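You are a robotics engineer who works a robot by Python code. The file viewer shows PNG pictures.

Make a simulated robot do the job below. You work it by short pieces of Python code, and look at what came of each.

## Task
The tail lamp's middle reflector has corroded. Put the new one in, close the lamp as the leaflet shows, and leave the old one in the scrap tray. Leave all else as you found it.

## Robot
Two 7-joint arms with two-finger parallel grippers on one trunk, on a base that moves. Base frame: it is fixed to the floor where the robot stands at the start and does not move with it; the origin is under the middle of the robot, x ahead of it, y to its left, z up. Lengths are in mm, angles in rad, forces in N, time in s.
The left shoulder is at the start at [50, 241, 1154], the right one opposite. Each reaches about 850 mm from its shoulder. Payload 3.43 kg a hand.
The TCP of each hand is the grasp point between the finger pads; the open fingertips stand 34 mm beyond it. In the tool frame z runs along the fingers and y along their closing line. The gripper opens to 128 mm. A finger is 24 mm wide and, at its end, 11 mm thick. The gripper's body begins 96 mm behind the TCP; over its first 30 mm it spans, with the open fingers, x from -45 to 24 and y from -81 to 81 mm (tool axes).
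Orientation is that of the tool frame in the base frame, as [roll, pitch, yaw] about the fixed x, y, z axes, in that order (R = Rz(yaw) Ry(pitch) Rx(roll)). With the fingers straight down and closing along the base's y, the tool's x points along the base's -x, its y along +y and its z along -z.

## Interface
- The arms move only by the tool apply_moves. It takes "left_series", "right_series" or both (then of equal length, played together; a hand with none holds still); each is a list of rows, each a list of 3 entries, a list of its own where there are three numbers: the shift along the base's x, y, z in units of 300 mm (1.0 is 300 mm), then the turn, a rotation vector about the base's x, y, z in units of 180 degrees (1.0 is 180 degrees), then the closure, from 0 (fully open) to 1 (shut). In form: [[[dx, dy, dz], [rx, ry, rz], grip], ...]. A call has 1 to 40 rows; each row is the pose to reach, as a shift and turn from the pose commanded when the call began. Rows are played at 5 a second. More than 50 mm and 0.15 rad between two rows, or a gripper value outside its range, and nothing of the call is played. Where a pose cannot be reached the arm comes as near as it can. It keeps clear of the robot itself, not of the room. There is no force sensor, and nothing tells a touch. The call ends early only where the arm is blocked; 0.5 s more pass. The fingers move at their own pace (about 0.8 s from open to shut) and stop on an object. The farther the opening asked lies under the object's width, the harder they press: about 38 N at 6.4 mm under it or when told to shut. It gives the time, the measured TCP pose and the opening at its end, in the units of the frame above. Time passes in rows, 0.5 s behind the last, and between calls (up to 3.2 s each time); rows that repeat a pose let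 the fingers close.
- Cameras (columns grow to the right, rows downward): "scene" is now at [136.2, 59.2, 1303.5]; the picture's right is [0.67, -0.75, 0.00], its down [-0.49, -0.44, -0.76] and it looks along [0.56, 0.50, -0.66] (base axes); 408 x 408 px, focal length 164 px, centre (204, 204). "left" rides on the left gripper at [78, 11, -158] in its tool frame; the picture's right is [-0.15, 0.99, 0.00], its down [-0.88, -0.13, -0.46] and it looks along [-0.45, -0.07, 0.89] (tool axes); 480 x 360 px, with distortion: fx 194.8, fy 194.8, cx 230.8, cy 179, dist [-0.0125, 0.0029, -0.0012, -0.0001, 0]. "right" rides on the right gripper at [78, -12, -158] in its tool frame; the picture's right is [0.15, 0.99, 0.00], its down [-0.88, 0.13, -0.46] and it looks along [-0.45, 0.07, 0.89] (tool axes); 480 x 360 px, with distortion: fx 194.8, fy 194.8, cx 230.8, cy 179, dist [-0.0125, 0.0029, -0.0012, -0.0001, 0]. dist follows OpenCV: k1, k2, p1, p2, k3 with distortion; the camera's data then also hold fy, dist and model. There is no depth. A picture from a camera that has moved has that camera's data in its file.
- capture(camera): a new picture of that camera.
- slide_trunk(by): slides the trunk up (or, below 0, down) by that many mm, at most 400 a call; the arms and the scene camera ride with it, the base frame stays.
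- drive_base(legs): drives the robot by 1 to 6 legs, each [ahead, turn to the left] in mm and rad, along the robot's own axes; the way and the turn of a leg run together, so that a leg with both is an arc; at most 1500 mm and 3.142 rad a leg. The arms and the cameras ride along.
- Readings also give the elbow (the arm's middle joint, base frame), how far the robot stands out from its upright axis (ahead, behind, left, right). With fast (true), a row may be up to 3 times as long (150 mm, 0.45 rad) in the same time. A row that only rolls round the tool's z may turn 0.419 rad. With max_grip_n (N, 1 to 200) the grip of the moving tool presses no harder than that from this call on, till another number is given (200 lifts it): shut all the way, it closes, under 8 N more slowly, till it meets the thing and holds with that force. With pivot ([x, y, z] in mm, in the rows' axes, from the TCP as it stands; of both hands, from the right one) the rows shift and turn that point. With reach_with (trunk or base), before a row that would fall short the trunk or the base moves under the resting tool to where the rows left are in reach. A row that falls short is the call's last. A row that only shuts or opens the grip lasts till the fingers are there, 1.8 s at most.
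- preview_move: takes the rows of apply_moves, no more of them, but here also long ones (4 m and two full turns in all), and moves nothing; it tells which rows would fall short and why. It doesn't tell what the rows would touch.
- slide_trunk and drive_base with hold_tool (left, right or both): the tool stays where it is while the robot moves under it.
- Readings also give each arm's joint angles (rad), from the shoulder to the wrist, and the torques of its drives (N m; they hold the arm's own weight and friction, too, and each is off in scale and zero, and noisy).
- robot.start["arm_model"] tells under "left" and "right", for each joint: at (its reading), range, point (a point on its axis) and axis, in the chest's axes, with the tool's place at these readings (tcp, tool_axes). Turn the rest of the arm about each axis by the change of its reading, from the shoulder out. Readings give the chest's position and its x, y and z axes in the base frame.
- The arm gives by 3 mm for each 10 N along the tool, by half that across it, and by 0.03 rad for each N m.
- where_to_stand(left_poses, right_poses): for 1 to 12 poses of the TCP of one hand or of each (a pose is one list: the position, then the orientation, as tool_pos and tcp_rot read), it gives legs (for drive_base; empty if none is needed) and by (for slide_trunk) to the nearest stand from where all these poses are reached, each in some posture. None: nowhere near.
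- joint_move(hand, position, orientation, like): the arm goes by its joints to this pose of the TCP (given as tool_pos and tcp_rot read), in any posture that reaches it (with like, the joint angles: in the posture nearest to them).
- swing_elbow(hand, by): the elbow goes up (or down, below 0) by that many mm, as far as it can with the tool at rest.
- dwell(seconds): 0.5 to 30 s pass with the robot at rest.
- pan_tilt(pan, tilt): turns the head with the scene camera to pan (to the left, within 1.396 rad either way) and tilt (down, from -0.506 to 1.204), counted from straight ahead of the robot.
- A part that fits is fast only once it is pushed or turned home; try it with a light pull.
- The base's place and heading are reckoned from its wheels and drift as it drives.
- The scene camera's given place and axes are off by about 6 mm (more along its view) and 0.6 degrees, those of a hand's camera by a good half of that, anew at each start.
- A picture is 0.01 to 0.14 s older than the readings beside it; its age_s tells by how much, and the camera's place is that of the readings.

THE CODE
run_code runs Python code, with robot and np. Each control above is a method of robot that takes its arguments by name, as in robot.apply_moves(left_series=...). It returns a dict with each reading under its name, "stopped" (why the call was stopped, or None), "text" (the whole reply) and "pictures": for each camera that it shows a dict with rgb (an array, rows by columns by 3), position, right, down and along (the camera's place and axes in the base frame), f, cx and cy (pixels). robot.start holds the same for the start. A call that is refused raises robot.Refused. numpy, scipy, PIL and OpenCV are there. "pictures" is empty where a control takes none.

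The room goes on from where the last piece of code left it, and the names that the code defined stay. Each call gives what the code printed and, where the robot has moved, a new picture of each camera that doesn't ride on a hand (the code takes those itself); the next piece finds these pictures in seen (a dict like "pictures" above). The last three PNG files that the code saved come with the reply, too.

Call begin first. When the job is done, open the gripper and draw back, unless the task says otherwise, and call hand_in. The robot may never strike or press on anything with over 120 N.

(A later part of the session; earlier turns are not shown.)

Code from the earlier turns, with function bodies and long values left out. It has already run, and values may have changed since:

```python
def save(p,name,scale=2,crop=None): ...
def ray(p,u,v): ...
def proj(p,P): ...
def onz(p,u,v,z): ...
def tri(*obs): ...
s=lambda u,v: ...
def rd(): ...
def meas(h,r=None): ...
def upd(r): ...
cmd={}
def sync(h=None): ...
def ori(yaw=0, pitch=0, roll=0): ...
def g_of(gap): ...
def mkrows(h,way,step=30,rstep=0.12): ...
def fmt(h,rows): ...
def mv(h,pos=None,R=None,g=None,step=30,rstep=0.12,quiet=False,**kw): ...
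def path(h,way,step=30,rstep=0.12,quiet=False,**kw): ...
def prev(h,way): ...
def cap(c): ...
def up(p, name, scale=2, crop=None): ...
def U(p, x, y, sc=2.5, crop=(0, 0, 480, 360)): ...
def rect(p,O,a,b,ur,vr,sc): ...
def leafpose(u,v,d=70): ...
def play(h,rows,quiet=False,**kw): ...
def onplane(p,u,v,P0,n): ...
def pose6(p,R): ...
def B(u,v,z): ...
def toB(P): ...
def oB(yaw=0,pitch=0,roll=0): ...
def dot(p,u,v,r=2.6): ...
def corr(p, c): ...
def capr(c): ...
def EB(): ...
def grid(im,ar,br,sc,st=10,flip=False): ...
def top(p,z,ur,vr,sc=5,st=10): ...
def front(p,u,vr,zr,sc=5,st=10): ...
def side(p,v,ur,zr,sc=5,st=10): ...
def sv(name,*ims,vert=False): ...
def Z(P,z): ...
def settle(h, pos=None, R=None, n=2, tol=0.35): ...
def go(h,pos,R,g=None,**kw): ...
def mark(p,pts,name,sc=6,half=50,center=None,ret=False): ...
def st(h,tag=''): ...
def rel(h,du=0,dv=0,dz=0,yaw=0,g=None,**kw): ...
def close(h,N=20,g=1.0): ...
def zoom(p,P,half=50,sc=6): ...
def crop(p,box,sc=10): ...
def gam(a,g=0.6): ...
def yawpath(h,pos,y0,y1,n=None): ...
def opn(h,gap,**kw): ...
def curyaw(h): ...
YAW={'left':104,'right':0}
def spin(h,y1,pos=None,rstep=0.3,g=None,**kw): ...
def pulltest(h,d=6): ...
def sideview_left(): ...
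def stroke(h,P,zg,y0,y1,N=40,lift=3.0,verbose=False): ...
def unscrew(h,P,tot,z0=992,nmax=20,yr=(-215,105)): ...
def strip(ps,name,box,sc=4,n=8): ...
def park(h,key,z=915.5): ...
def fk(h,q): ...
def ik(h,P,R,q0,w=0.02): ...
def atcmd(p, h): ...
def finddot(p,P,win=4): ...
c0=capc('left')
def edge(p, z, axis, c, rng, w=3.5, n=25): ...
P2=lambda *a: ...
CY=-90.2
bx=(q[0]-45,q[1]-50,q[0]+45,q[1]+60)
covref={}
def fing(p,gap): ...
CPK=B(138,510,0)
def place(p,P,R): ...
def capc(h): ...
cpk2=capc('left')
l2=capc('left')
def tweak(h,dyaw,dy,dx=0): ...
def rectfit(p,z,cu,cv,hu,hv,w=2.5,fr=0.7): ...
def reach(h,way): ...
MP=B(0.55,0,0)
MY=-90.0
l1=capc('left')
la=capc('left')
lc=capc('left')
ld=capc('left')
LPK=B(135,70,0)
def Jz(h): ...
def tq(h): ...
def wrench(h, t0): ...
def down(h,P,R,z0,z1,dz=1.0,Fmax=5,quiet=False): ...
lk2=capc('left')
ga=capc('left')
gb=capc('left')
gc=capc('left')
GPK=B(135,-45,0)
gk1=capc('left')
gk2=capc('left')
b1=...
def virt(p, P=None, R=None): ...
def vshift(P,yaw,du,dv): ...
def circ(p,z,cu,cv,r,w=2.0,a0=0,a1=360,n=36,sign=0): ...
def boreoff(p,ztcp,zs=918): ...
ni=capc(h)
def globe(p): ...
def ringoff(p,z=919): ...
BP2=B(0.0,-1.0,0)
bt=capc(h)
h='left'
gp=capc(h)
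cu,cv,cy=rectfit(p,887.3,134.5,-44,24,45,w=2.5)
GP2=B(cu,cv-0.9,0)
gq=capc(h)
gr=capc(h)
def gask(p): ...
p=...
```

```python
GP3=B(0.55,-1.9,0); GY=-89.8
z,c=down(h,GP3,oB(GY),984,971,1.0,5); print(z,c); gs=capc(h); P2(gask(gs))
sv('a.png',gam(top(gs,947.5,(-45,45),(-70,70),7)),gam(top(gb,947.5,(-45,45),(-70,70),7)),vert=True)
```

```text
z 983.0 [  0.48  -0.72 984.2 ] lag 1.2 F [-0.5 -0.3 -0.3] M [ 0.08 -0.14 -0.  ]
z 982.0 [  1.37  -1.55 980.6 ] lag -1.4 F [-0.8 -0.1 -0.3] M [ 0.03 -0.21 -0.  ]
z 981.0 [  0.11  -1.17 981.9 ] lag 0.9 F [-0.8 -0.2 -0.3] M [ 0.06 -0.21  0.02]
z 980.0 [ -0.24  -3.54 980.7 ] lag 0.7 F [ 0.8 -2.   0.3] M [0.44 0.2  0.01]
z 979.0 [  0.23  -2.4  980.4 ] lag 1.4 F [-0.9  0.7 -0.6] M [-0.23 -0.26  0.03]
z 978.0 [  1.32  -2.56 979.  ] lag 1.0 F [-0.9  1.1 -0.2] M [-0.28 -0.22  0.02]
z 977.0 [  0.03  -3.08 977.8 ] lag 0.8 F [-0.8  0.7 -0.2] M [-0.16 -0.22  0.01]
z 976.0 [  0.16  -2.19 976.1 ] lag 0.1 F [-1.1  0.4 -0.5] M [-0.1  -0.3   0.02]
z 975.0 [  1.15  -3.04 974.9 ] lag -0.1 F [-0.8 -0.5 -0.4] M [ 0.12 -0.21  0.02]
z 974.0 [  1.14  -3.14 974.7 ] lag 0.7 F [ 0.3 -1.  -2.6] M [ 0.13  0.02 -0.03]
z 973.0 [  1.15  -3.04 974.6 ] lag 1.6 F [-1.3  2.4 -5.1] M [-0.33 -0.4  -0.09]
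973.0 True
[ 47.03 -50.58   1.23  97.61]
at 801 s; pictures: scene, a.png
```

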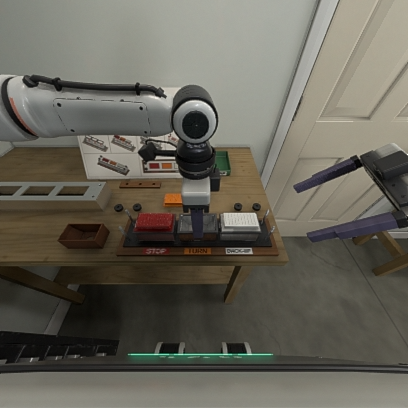

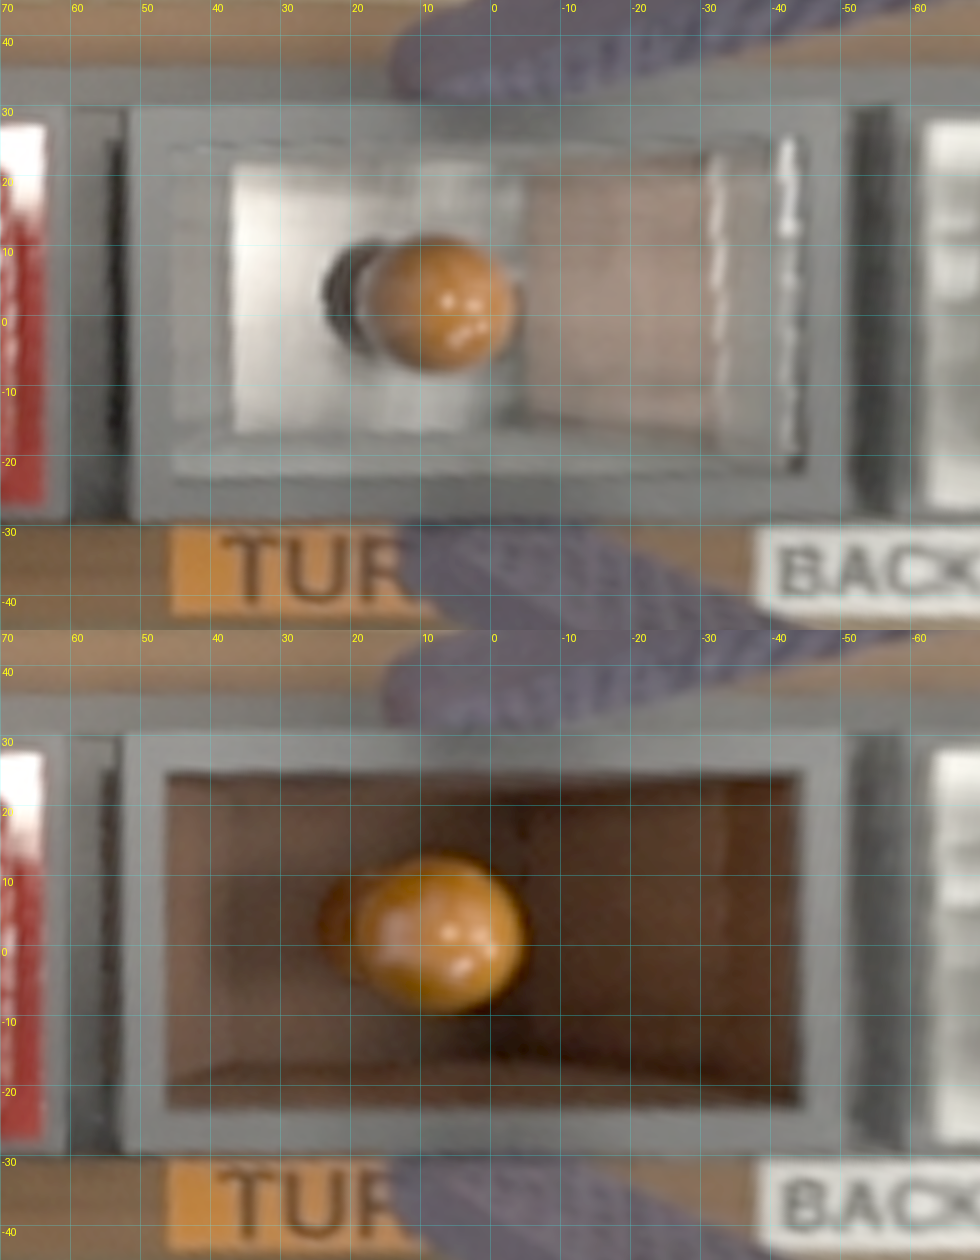

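```python
mv(h,Z(GP3,972),oB(GY),quiet=True); mv(h,Z(GP3,974),oB(GY),quiet=True); opn(h,76)
mv(h,Z(MP,1030),oB(MY),quiet=True,step=10); mv(h,Z(MP,1000),oB(MY),quiet=True,step=10); gt=capc(h)
mv(h,B(0,0,1030),None,quiet=True); spin(h,0,g=g_of(108)); mv(h,B(0,0,1005),oB(0,35),quiet=True); l4=capc(h)
sv('a.png',gam(front(l4,-29.5,(-90,90),(895,975),7)),gam(top(gt,947.5,(-40,40),(-90,90),7)),vert=True)
mv(h,B(0,0,1030),oB(0),quiet=True); spin(h,MY,g=g_of(60))
mv(h,Z(LPK,1030),oB(MY),quiet=True); mv(h,Z(LPK,950),oB(MY),quiet=True,step=15); lp=capc(h)
rectfit(lp,887,135,70,27,48.5); rectfit(lk2,887,135,70,27,48.5)
sv('b.png',top(lp,887,(85,185),(0,140),6))
```

```text
u [160.96  -0.16   0.07] [106.8   -0.06   0.09] v [119.61  -0.43   0.1 ] [22.36  0.28  0.05] 
   centre [133.88  70.99] size [54.15 97.26] yaw 0.11
u [162.56  -0.17   0.1 ] [108.08  -0.38   0.05] v [120.08  -0.37   0.09] [21.75 -0.46  0.1 ] 
   centre [135.32  70.92] size [54.48 98.33] yaw 0.28
at 816 s; pictures: scene, a.png, b.png
```

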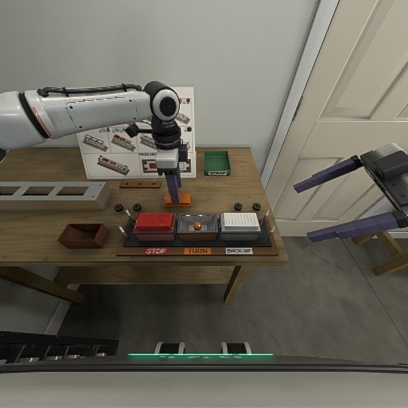

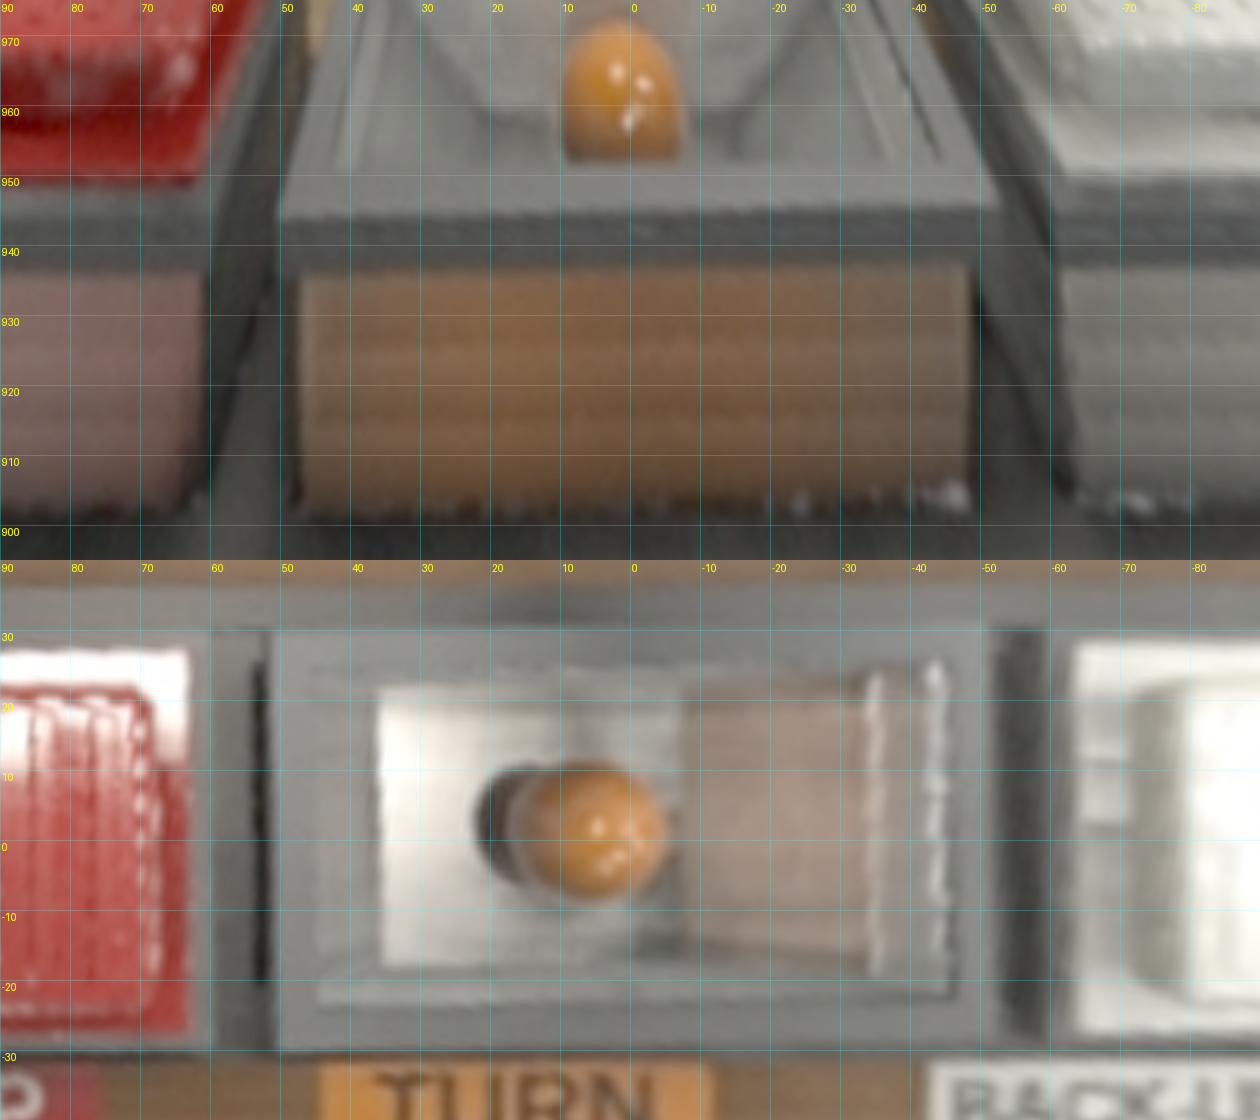

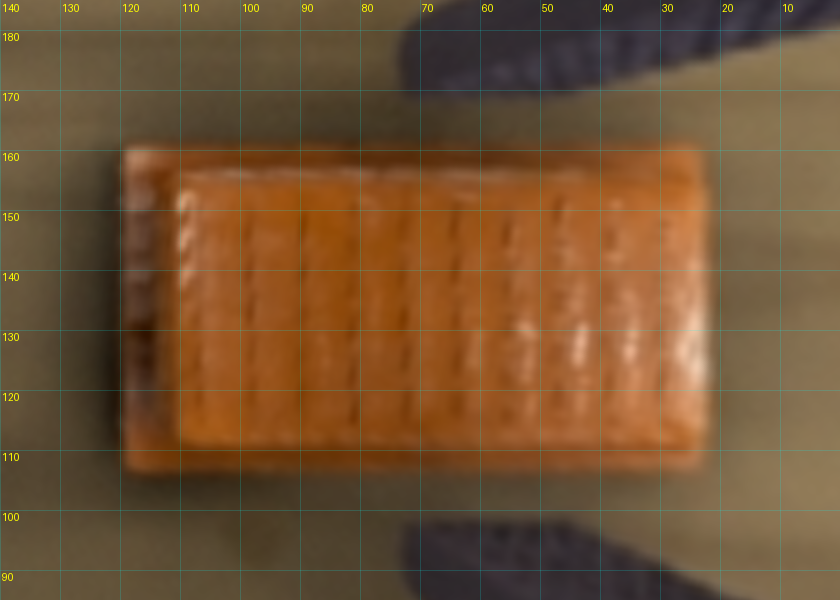

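```python
mv(h,Z(LPK,932),oB(MY),quiet=True,step=6); p=capc(h); cu,cv,cy=rectfit(p,887,134.5,70.5,27,48.5)
LP2=B(cu-0.1,cv-0.6,0); mv(h,Z(LP2,923.8),oB(MY),quiet=True,step=3); close(h,20); st(h)
mv(h,Z(LP2,935),oB(MY),quiet=True,step=3); mv(h,Z(LP2,1030),oB(MY),quiet=True,step=15)
mv(h,B(0.6,-0.5,1030),oB(GY),quiet=True,step=20); mv(h,B(0.6,-0.5,1000),oB(GY),quiet=True,step=6); lq=capc(h)
def lens(p):
    v=virt(p,B(0,0,987.5)); return np.array([edge(v,951,'v',49,(-15,15),2)[0],edge(v,951,'v',-49.5,(-12,12),2.5)[0],edge(v,951,'u',27.2,(20,44),2)[0],edge(v,951,'u',-27.2,(20,44),2)[0]])
def red(p):
    a=edge(p,951,'u',27.3,(66,100),2); b=edge(p,951,'u',-27.3,(66,100),2); return np.array([(a[0]+b[0])/2,edge(p,951,'v',63.7,(-15,15),2)[0],edge(p,951,'v',-61.3,(-15,15),2)[0]])
for n,p in (('seated',l_b) for l_b in ()): pass
P2('lens before',lens(lc),lens(ld),'now',lens(lq))
P2('neighbours before',red(la),red(lc),'gt',red(gt),'now',red(lq))
rectfit(gt,947,0.6,0,30,51,w=1.5); rectfit(gt,947,0.6,0,24,45,w=1.5)
sv('a.png',top(lq,951,(-45,45),(-80,80),8))
```

```text
u [161.74  -0.06   0.11] [107.4   -0.24   0.07] v [119.53  -0.53   0.16] [21.27 -0.26  0.09] 
   centre [134.57  70.4 ] size [54.33 98.27] yaw 0.15
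 left at [134.57  69.45 924.9 ] lag [ 0.1  -0.35  1.1 ] [ 0.09 -0.2   0.03] gap 43.0 tq [15.28, 0.53, 5.7, -0.82, 0.07, -0.06, -0.04]
lens before [ 50.11 -48.25  27.18 -27.  ] [ 50.39 -47.97  27.01 -26.55] now [ 50.37 -47.71  26.96 -28.69]
neighbours before [ -0.41  64.23 -60.33] [ -0.19  63.75 -60.92] gt [ -0.24  63.51 -61.22] now [ -0.36  63.89 -61.03]
u [30.54 -0.39  0.09] [-29.38  -0.69   0.03] v [51.12  0.79  0.04] [-51.64   0.42   0.05] 
   centre [ 0.58 -0.26] size [ 59.92 102.77] yaw 0.54
u [24.39 -0.32  0.45] [-22.96  -0.98   0.08] v [44.81  0.3   0.05] [-45.18   0.23   0.1 ] 
   centre [ 0.71 -0.18] size [47.35 89.99] yaw 0.65
at 826 s; pictures: scene, a.png
```

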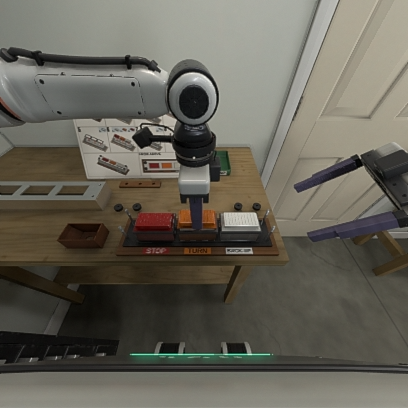

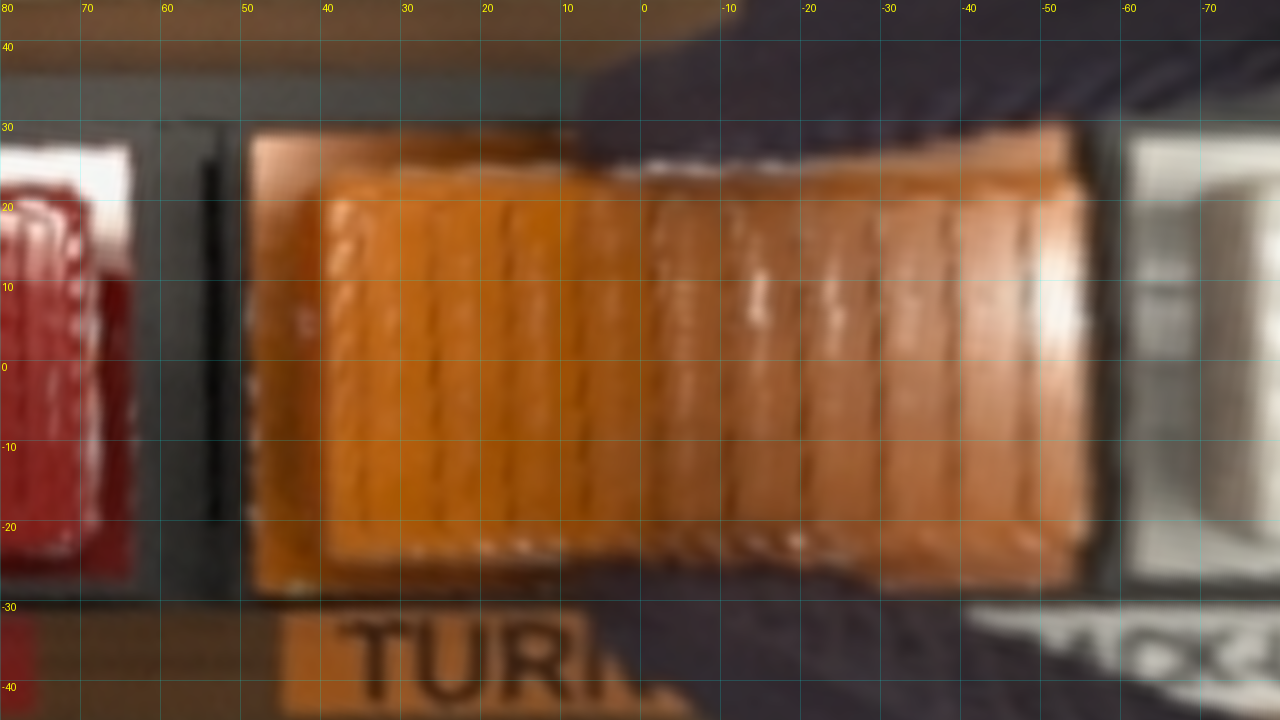

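```python
LP3=B(0.45,-1.0,0); LY=-89.65
z,c=down(h,LP3,oB(LY),996,983,1.0,5); print(z,c); ls=capc(h); P2(lens(ls),red(ls))
sv('a.png',gam(top(ls,951,(-40,40),(-80,80),7)),gam(top(lb_ if False else la,951,(-40,40),(-80,80),7)),vert=True)
```

```text
z 995.0 [  1.82  -1.92 996.6 ] lag 1.6 F [-0.7  0.6 -0.3] M [-0.2  -0.21 -0.03]
z 994.0 [  0.68  -1.45 995.3 ] lag 1.3 F [-0.9  0.9 -0.3] M [-0.24 -0.26 -0.03]
z 993.0 [  0.73  -2.47 993.9 ] lag 0.9 F [-0.9  1.2 -0.2] M [-0.32 -0.24 -0.02]
z 992.0 [ -0.28  -1.11 993.5 ] lag 1.5 F [-0.1 -0.2  0.1] M [ 0.2  -0.   -0.03]
z 991.0 [ -0.28  -1.11 993.4 ] lag 2.4 F [ 0.4 -0.6 -2.7] M [0.16 0.05 0.01]
z 990.0 [  0.87  -1.48 991.9 ] lag 1.9 F [ 0.5 -0.1 -3.6] M [0.17 0.15 0.  ]
z 989.0 [  1.21  -1.23 990.6 ] lag 1.6 F [-1.1  1.9  0. ] M [-0.5  -0.24 -0.08]
z 988.0 [ -0.02  -1.35 988.7 ] lag 0.7 F [-1.1  1.8 -0. ] M [-0.47 -0.3  -0.01]
z 987.0 [  0.07  -1.46 988.5 ] lag 1.5 F [-0.7  1.2 -2.9] M [-0.48 -0.25  0.01]
z 986.0 [ -0.02  -1.35 988.4 ] lag 2.4 F [-0.2 -0.5 -5.7] M [-0.06 -0.25  0.02]
986.0 True
[ 50.19 -47.82  26.88 -27.13] [  0.07  63.88 -60.01]
at 832 s; pictures: scene, a.png
```

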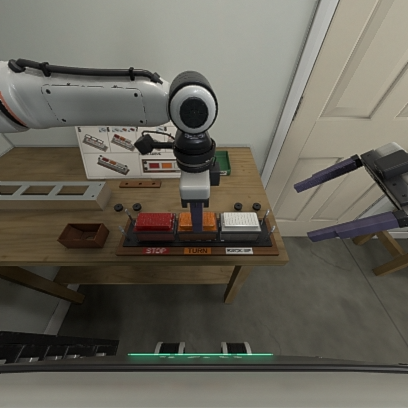

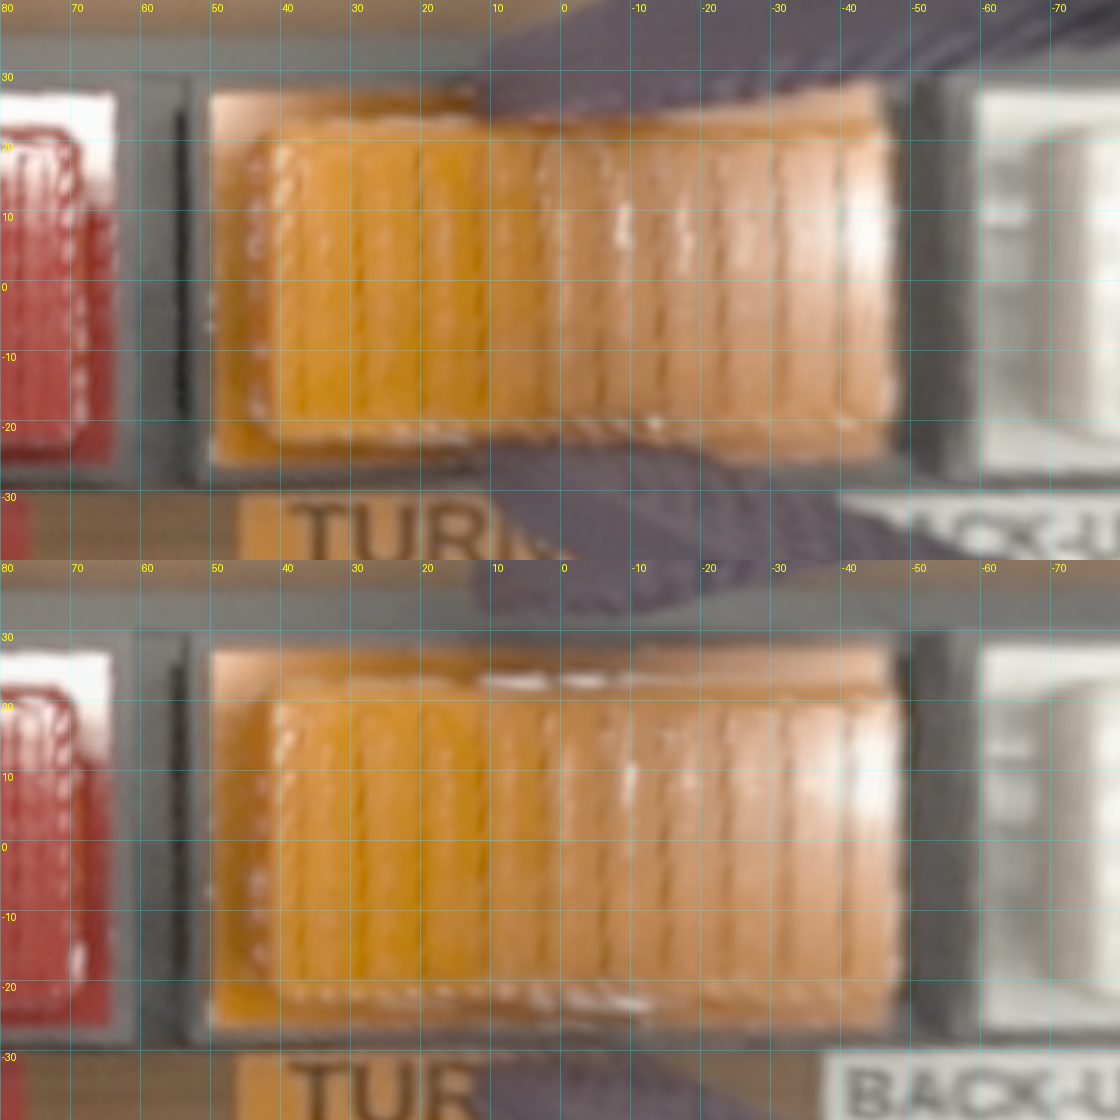

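```python
mv(h,Z(LP3,984.5),oB(LY),quiet=True); st(h); mv(h,Z(LP3,987),oB(LY),quiet=True); opn(h,60)
mv(h,Z(MP,1030),oB(MY),quiet=True,step=10); mv(h,Z(MP,1000),oB(MY),quiet=True,step=10); lt=capc(h)
rectfit(lt,951,0,0.5,27,48.5); P2(red(lt)); rectfit(l1,951,0,0.5,27,48.5); P2(red(l1))
mv(h,B(0,0,1030),None,quiet=True); spin(h,0,g=g_of(108)); mv(h,B(0,0,1005),oB(0,35),quiet=True); l5=capc(h)
l2p=place(l2,B(0,0,1005),oB(0,35))
sv('a.png',gam(front(l2p,-27,(-170,170),(895,980),4)),gam(front(l5,-27,(-170,170),(895,980),4)),vert=True)
mv(h,B(0,0,1030),oB(0),quiet=True); spin(h,CY)
mv(h,Z(CPK,1030),oB(CY),quiet=True); mv(h,Z(CPK,990),oB(CY),quiet=True,step=12); cq=capc(h); up(cq,'b.png',2)
def covfit(p,z,cu,cv):
    a=edge(p,z,'u',cu+42,(cv+25,cv+100),3); b=edge(p,z,'u',cu-42,(cv+25,cv+100),3); c=edge(p,z,'v',cv+67.5,(cu-15,cu+15),3); d=edge(p,z,'v',cv+45,(cu-15,cu+15),3); e=edge(p,z,'v',cv-45,(cu-15,cu+15),3)
    return np.array([(a[0]+b[0])/2,(a[1]+b[1])/2,a[0]-b[0],c[0],d[0],e[0]])
P2(covfit(cq,933.5,138,510)); P2(covfit(place(cpk2,Z(CPK,932.5),oB(CY)),933.5,138,510))
```

```text
left at [ -0.12  -1.34 988.4 ] lag [-0.57 -0.34  3.9 ] [ 0.03 -0.2   0.14] gap 43.0 tq [9.69, 0.29, 3.99, -1.44, -0.04, 0.17, -0.09]
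u [27.59 -0.87  0.06] [-27.21  -0.91   0.11] v [48.99  1.25  0.18] [-49.15   1.41   0.09] 
   centre [ 0.19 -0.08] size [54.8  98.15] yaw 0.89
[ -0.47  63.04 -61.59]
u [27.98  0.08  0.42] [-26.48  -0.24   0.21] v [48.85 -0.13  0.04] [-49.27   0.75   0.13] 
   centre [ 0.75 -0.21] size [54.46 98.12] yaw 0.08
[ -0.32  63.21 -61.21]
[136.84   0.12  84.09 576.55 553.68 465.99]
[138.4    0.1   85.39 578.62 555.38 466.34]
at 848 s; pictures: scene, a.png, b.png
```

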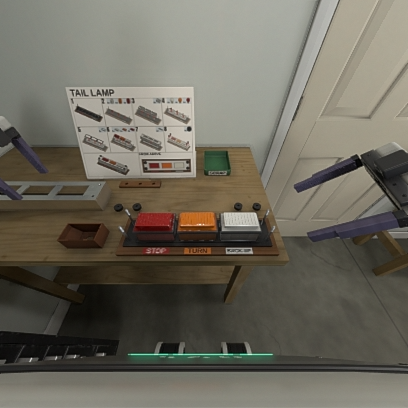

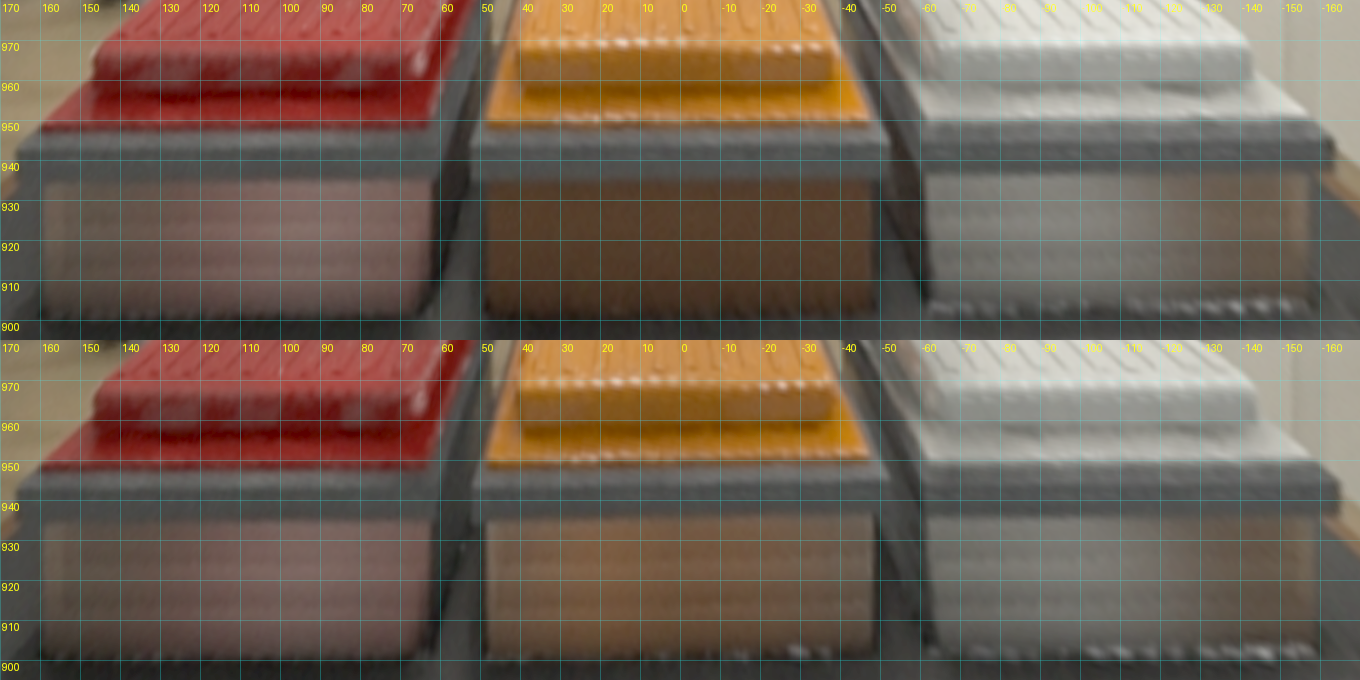

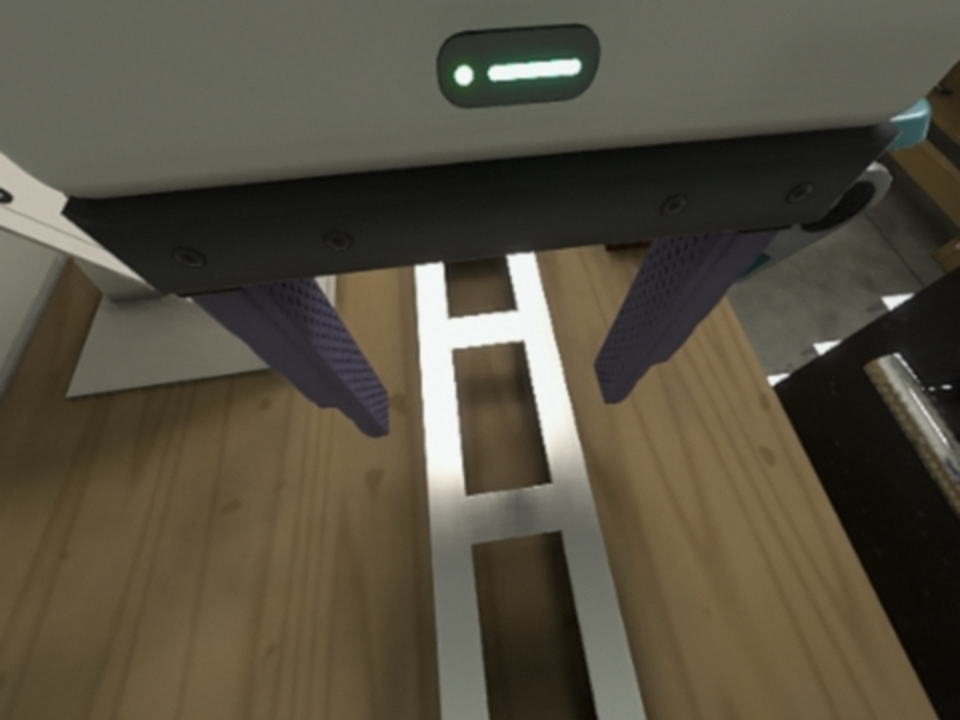

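```python
mv(h,Z(CPK,1030),oB(CY),quiet=True); mv(h,Z(MP,1030),oB(-90.3),g_of(56),quiet=True); mv(h,B(0.6,0,988),oB(-90.3),quiet=True,step=8); p=capc(h); rectfit(p,951,0,0.5,27,48.5)
close(h,20); st(h); mv(h,B(0.6,0,987),oB(-90.3),quiet=True); opn(h,56)
mv(h,Z(MP,1030),oB(MY),quiet=True,step=10); mv(h,Z(MP,1000),oB(MY),quiet=True,step=10); lt=capc(h)
rectfit(lt,951,0,0.5,27,48.5); P2(red(lt))
sv('a.png',gam(top(lt,951,(-40,40),(-100,120),6)))
```

```text
u [27.77 -0.49  0.22] [-26.52  -0.51   0.08] v [49.79  0.53  0.02] [-48.42   1.81   0.12] 
   centre [0.63 0.69] size [54.29 98.21] yaw 0.50
 left at [  0.31  -1.2  987.9 ] lag [-0.29 -1.2  -0.1 ] [ 0.   -0.03  0.22] gap 43.2 tq [12.68, 0.9, 5.88, -1.65, 0.07, -0.08, -0.02]
u [27.99 -0.39  0.37] [-26.4   -0.89   0.14] v [49.33  0.96  0.07] [-48.71   1.64   0.11] 
   centre [0.79 0.31] size [54.39 98.04] yaw 0.64
[ -0.87  62.98 -61.44]
at 860 s; pictures: scene, a.png
```

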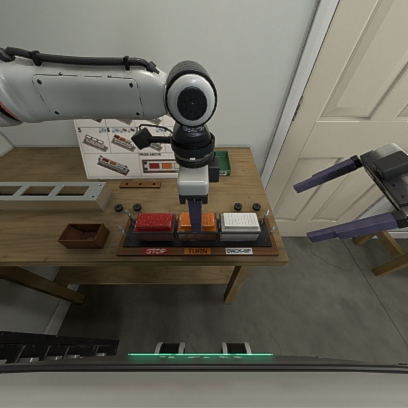

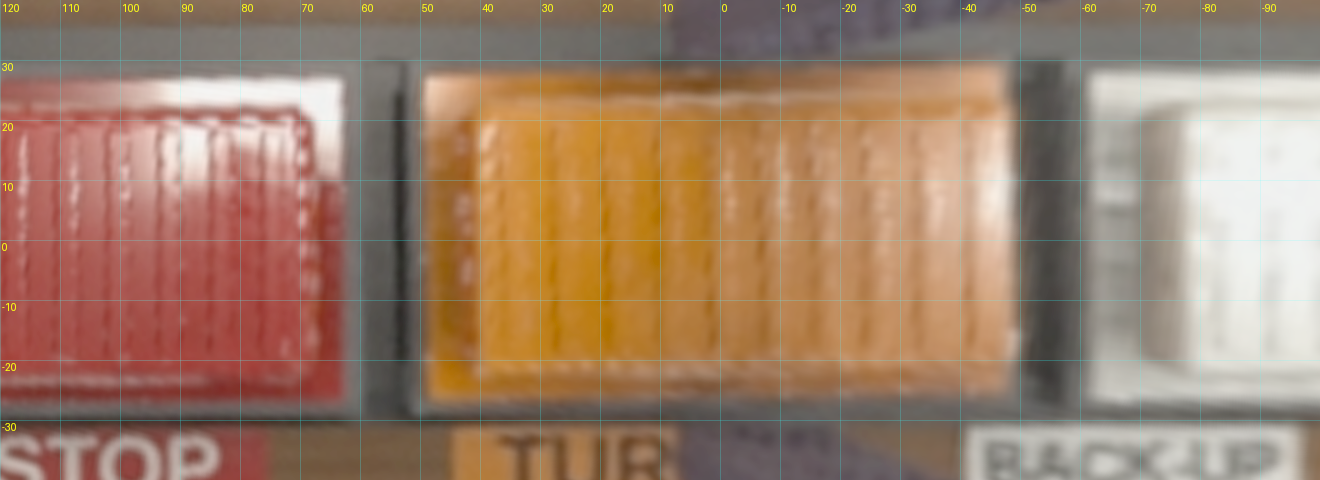

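```python
def rel3(p):
    f=lambda r:(edge(p,951,'u',27.6,r,2)+edge(p,951,'u',-27.1,r,2))/2
    r_=f((66,100))[0]; w=f((-100,-66))[0]; a1=f((22,46))[0]; a2=f((-46,-34))[0]
    line=lambda v:(r_+w)/2+(r_-w)/166*v
    return np.array([r_,w,a1-line(34),a2-line(-40)])
l1a=place(c0,B(0,0,1010),oB(-90))
P2('before',rel3(l1)); P2('now',rel3(lt))
sv('a.png',gam(top(l1,951,(-40,40),(-110,120),6)),gam(top(lt,951,(-40,40),(-110,120),6)),vert=True)
```

```text
before [-0.31  1.21  0.64  0.15]
now [-0.07  0.48  0.37  0.91]
at 860 s; pictures: a.png
```

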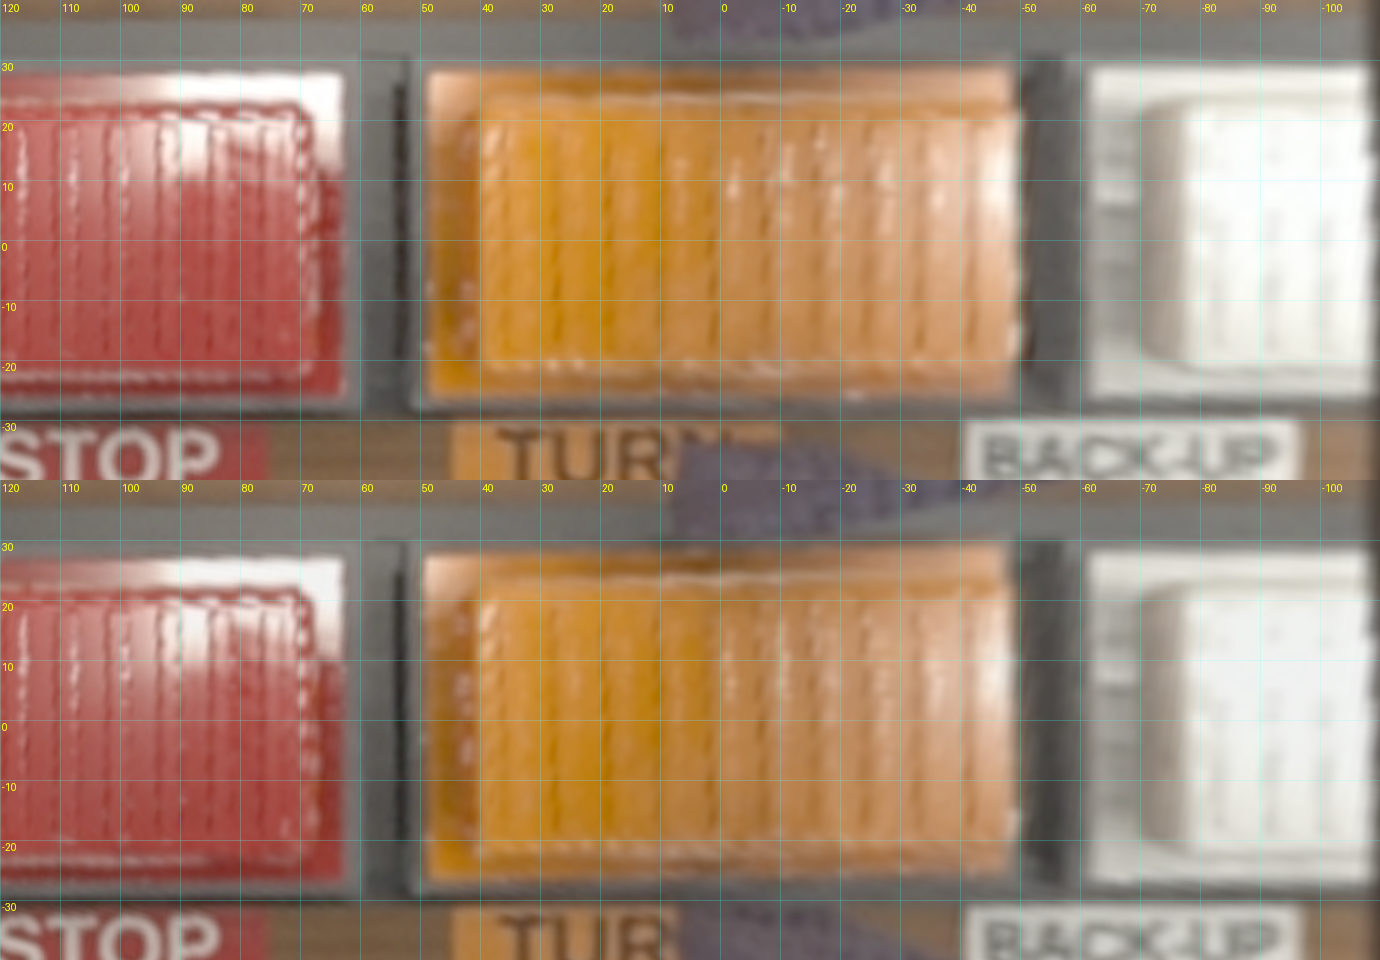

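```python
mv(h,B(0.3,0,988),oB(-90.3),quiet=True,step=6); close(h,20); mv(h,B(0.2,0,987.5),oB(-91.0),quiet=True); st(h); opn(h,56)
mv(h,Z(MP,1030),oB(MY),quiet=True,step=10); mv(h,Z(MP,1000),oB(MY),quiet=True,step=10); lt=capc(h); P2('now',rel3(lt)); rectfit(lt,951,0,0.5,27,48.5)
mv(h,Z(MP,1030),oB(CY),g_of(108),quiet=True); mv(h,Z(CPK,1030),oB(CY),quiet=True); mv(h,Z(CPK,990),oB(CY),quiet=True,step=12); cq=capc(h); P2(covfit(cq,933.5,138,510))
sv('a.png',gam(top(lt,951,(-40,40),(-110,120),6)),top(cq,933.5,(70,210),(420,650),5),vert=True)
```

```text
left at [  0.3    0.12 987.6 ] lag [0.1  0.12 0.1 ] [-0.17 -0.06  0.23] gap 43.1 tq [12.09, 0.82, 6.09, -1.69, 0.01, -0.16, -0.06]
now [-0.69  0.37  1.31  0.66]
u [27.83  0.52  0.46] [-26.38   0.06   0.11] v [49.76 -0.02  0.03] [-47.94   0.11   0.12] 
   centre [0.72 0.91] size [54.21 97.71] yaw -0.29
[137.04  -0.05  84.51 577.73 554.75 466.73]
at 873 s; pictures: scene, a.png
```

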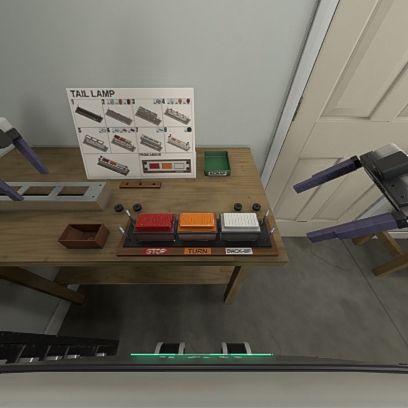

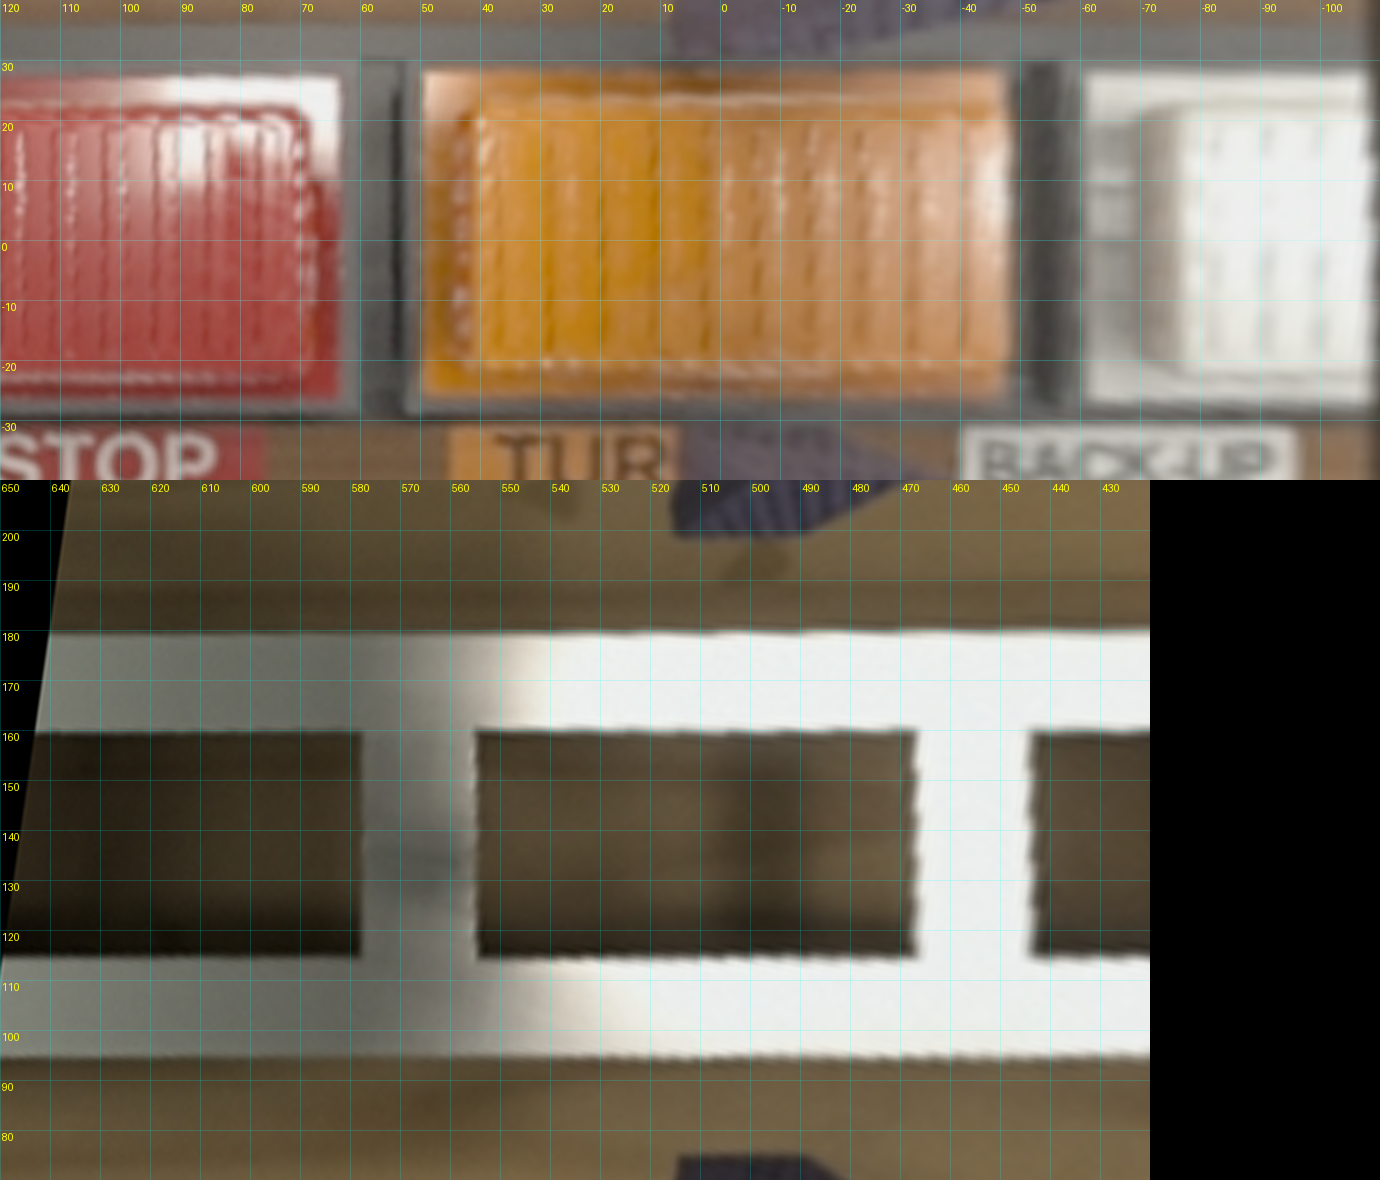

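```python
mv(h,B(137.2,510,945),oB(CY),quiet=True,step=8); p=capc(h); f=covfit(p,933.5,138,510); P2(f)
mv(h,B(f[0]-0.1,510,932.7),oB(CY),quiet=True,step=4); close(h,40); st(h); C0=cmd[h][0]
mv(h,Z(C0,945),oB(CY),quiet=True,step=3); mv(h,Z(C0,1045),oB(CY),quiet=True,step=12); cr=capc(h)
P2('in hand now',covfit(virt(cr,B(0,0,954)),954.5,0,0)); P2('in hand before',covfit(virt(covref[1035][0],B(0,0,954)),954.5,0,0))
mv('right',B(0,-300,1040),oB(85,45),quiet=True); mv('right',B(0,-275,1015),oB(90,45),quiet=True)
CP2=B(0.6,0,0); CY2=-90.1
path(h,[(B(60,250,1045),oB(CY2)),(Z(CP2,1045),oB(CY2))],step=20,quiet=True); mv(h,Z(CP2,1030),oB(CY2),quiet=True,step=8)
up(capr('right'),'a.png',2); cs=capc(h); up(cs,'b.png',2)
```

```text
[136.66   0.04  84.08 577.19 554.3  466.68]
 left at [136.8  509.65 933.4 ] lag [ 0.24 -0.35  0.7 ] [-0.17  0.01 -0.17] gap 83.6 tq [12.61, -0.82, 4.73, -0.33, 0.08, -0.02, -0.01]
in hand now [ -0.    -0.18  84.37  67.92  44.92 -43.17]
in hand before [ -0.01   0.02  84.86  68.33  45.72 -43.16]
at 890 s; pictures: scene, a.png, b.png
```

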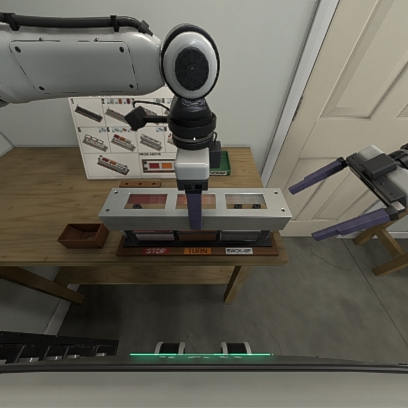

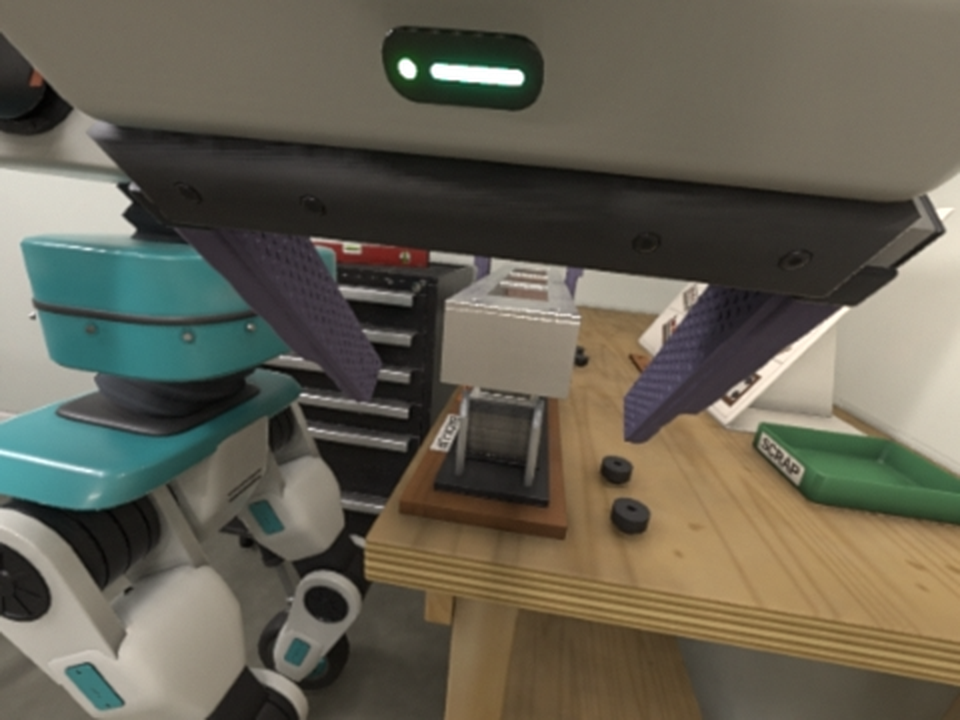

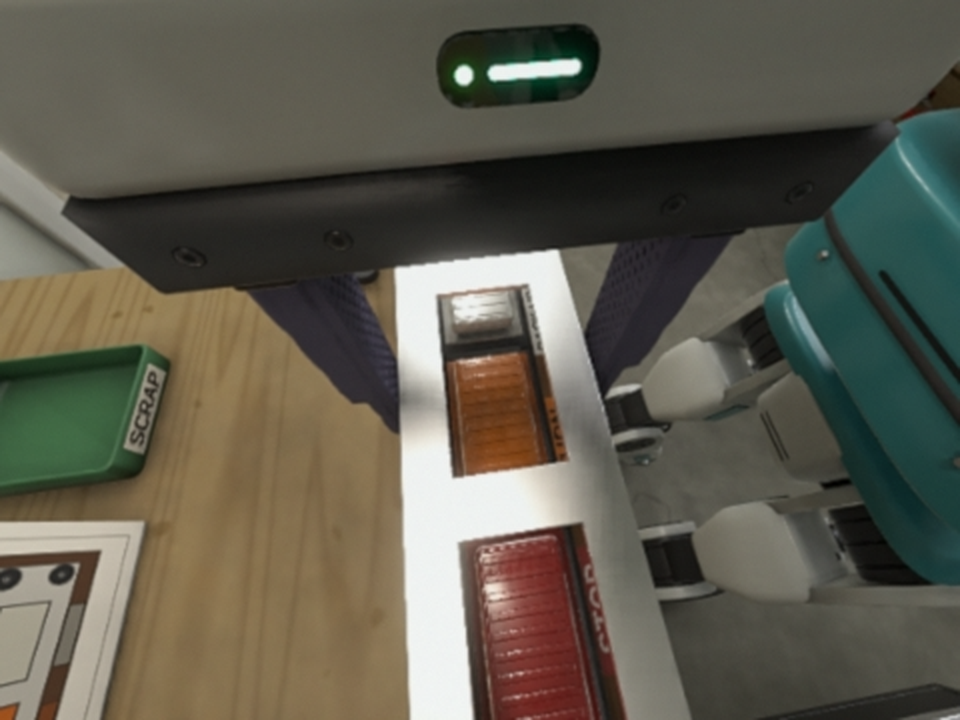

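```python
print(down(h,CP2,oB(CY2),1020,976,4.0,5,quiet=True)); st(h); rs_=capr('right')
sv('a.png',crop(covref[978][1],bx,5),crop(rs_,bx,5))
mv('right',B(0,-290,1060),oB(90),quiet=True); YAW['right']=90; mv('right',B(0,-330,1060),None,quiet=True); spin('right',-90)
RT=(B(0,-265,950),oB(-90))
if reach('right',[(B(0,-265,1030),oB(-90)),RT]):
    mv('right',B(0,-265,1030),None,quiet=True); mv('right',*RT,quiet=True,step=12); rt=capc('right'); up(rt,'b.png',2); sv('c.png',top(rt,976.5,(-50,50),(-210,-140),12,5))
```

```text
(976, False)
 left at [  0.02   0.26 976.8 ] lag [-0.58  0.26  0.8 ] [ 0.01 -0.09 -0.04] gap 83.6 tq [12.94, 0.5, 6.6, -1.95, 0.11, -0.14, -0.09]
at 906 s; pictures: scene, a.png, b.png, c.png
```

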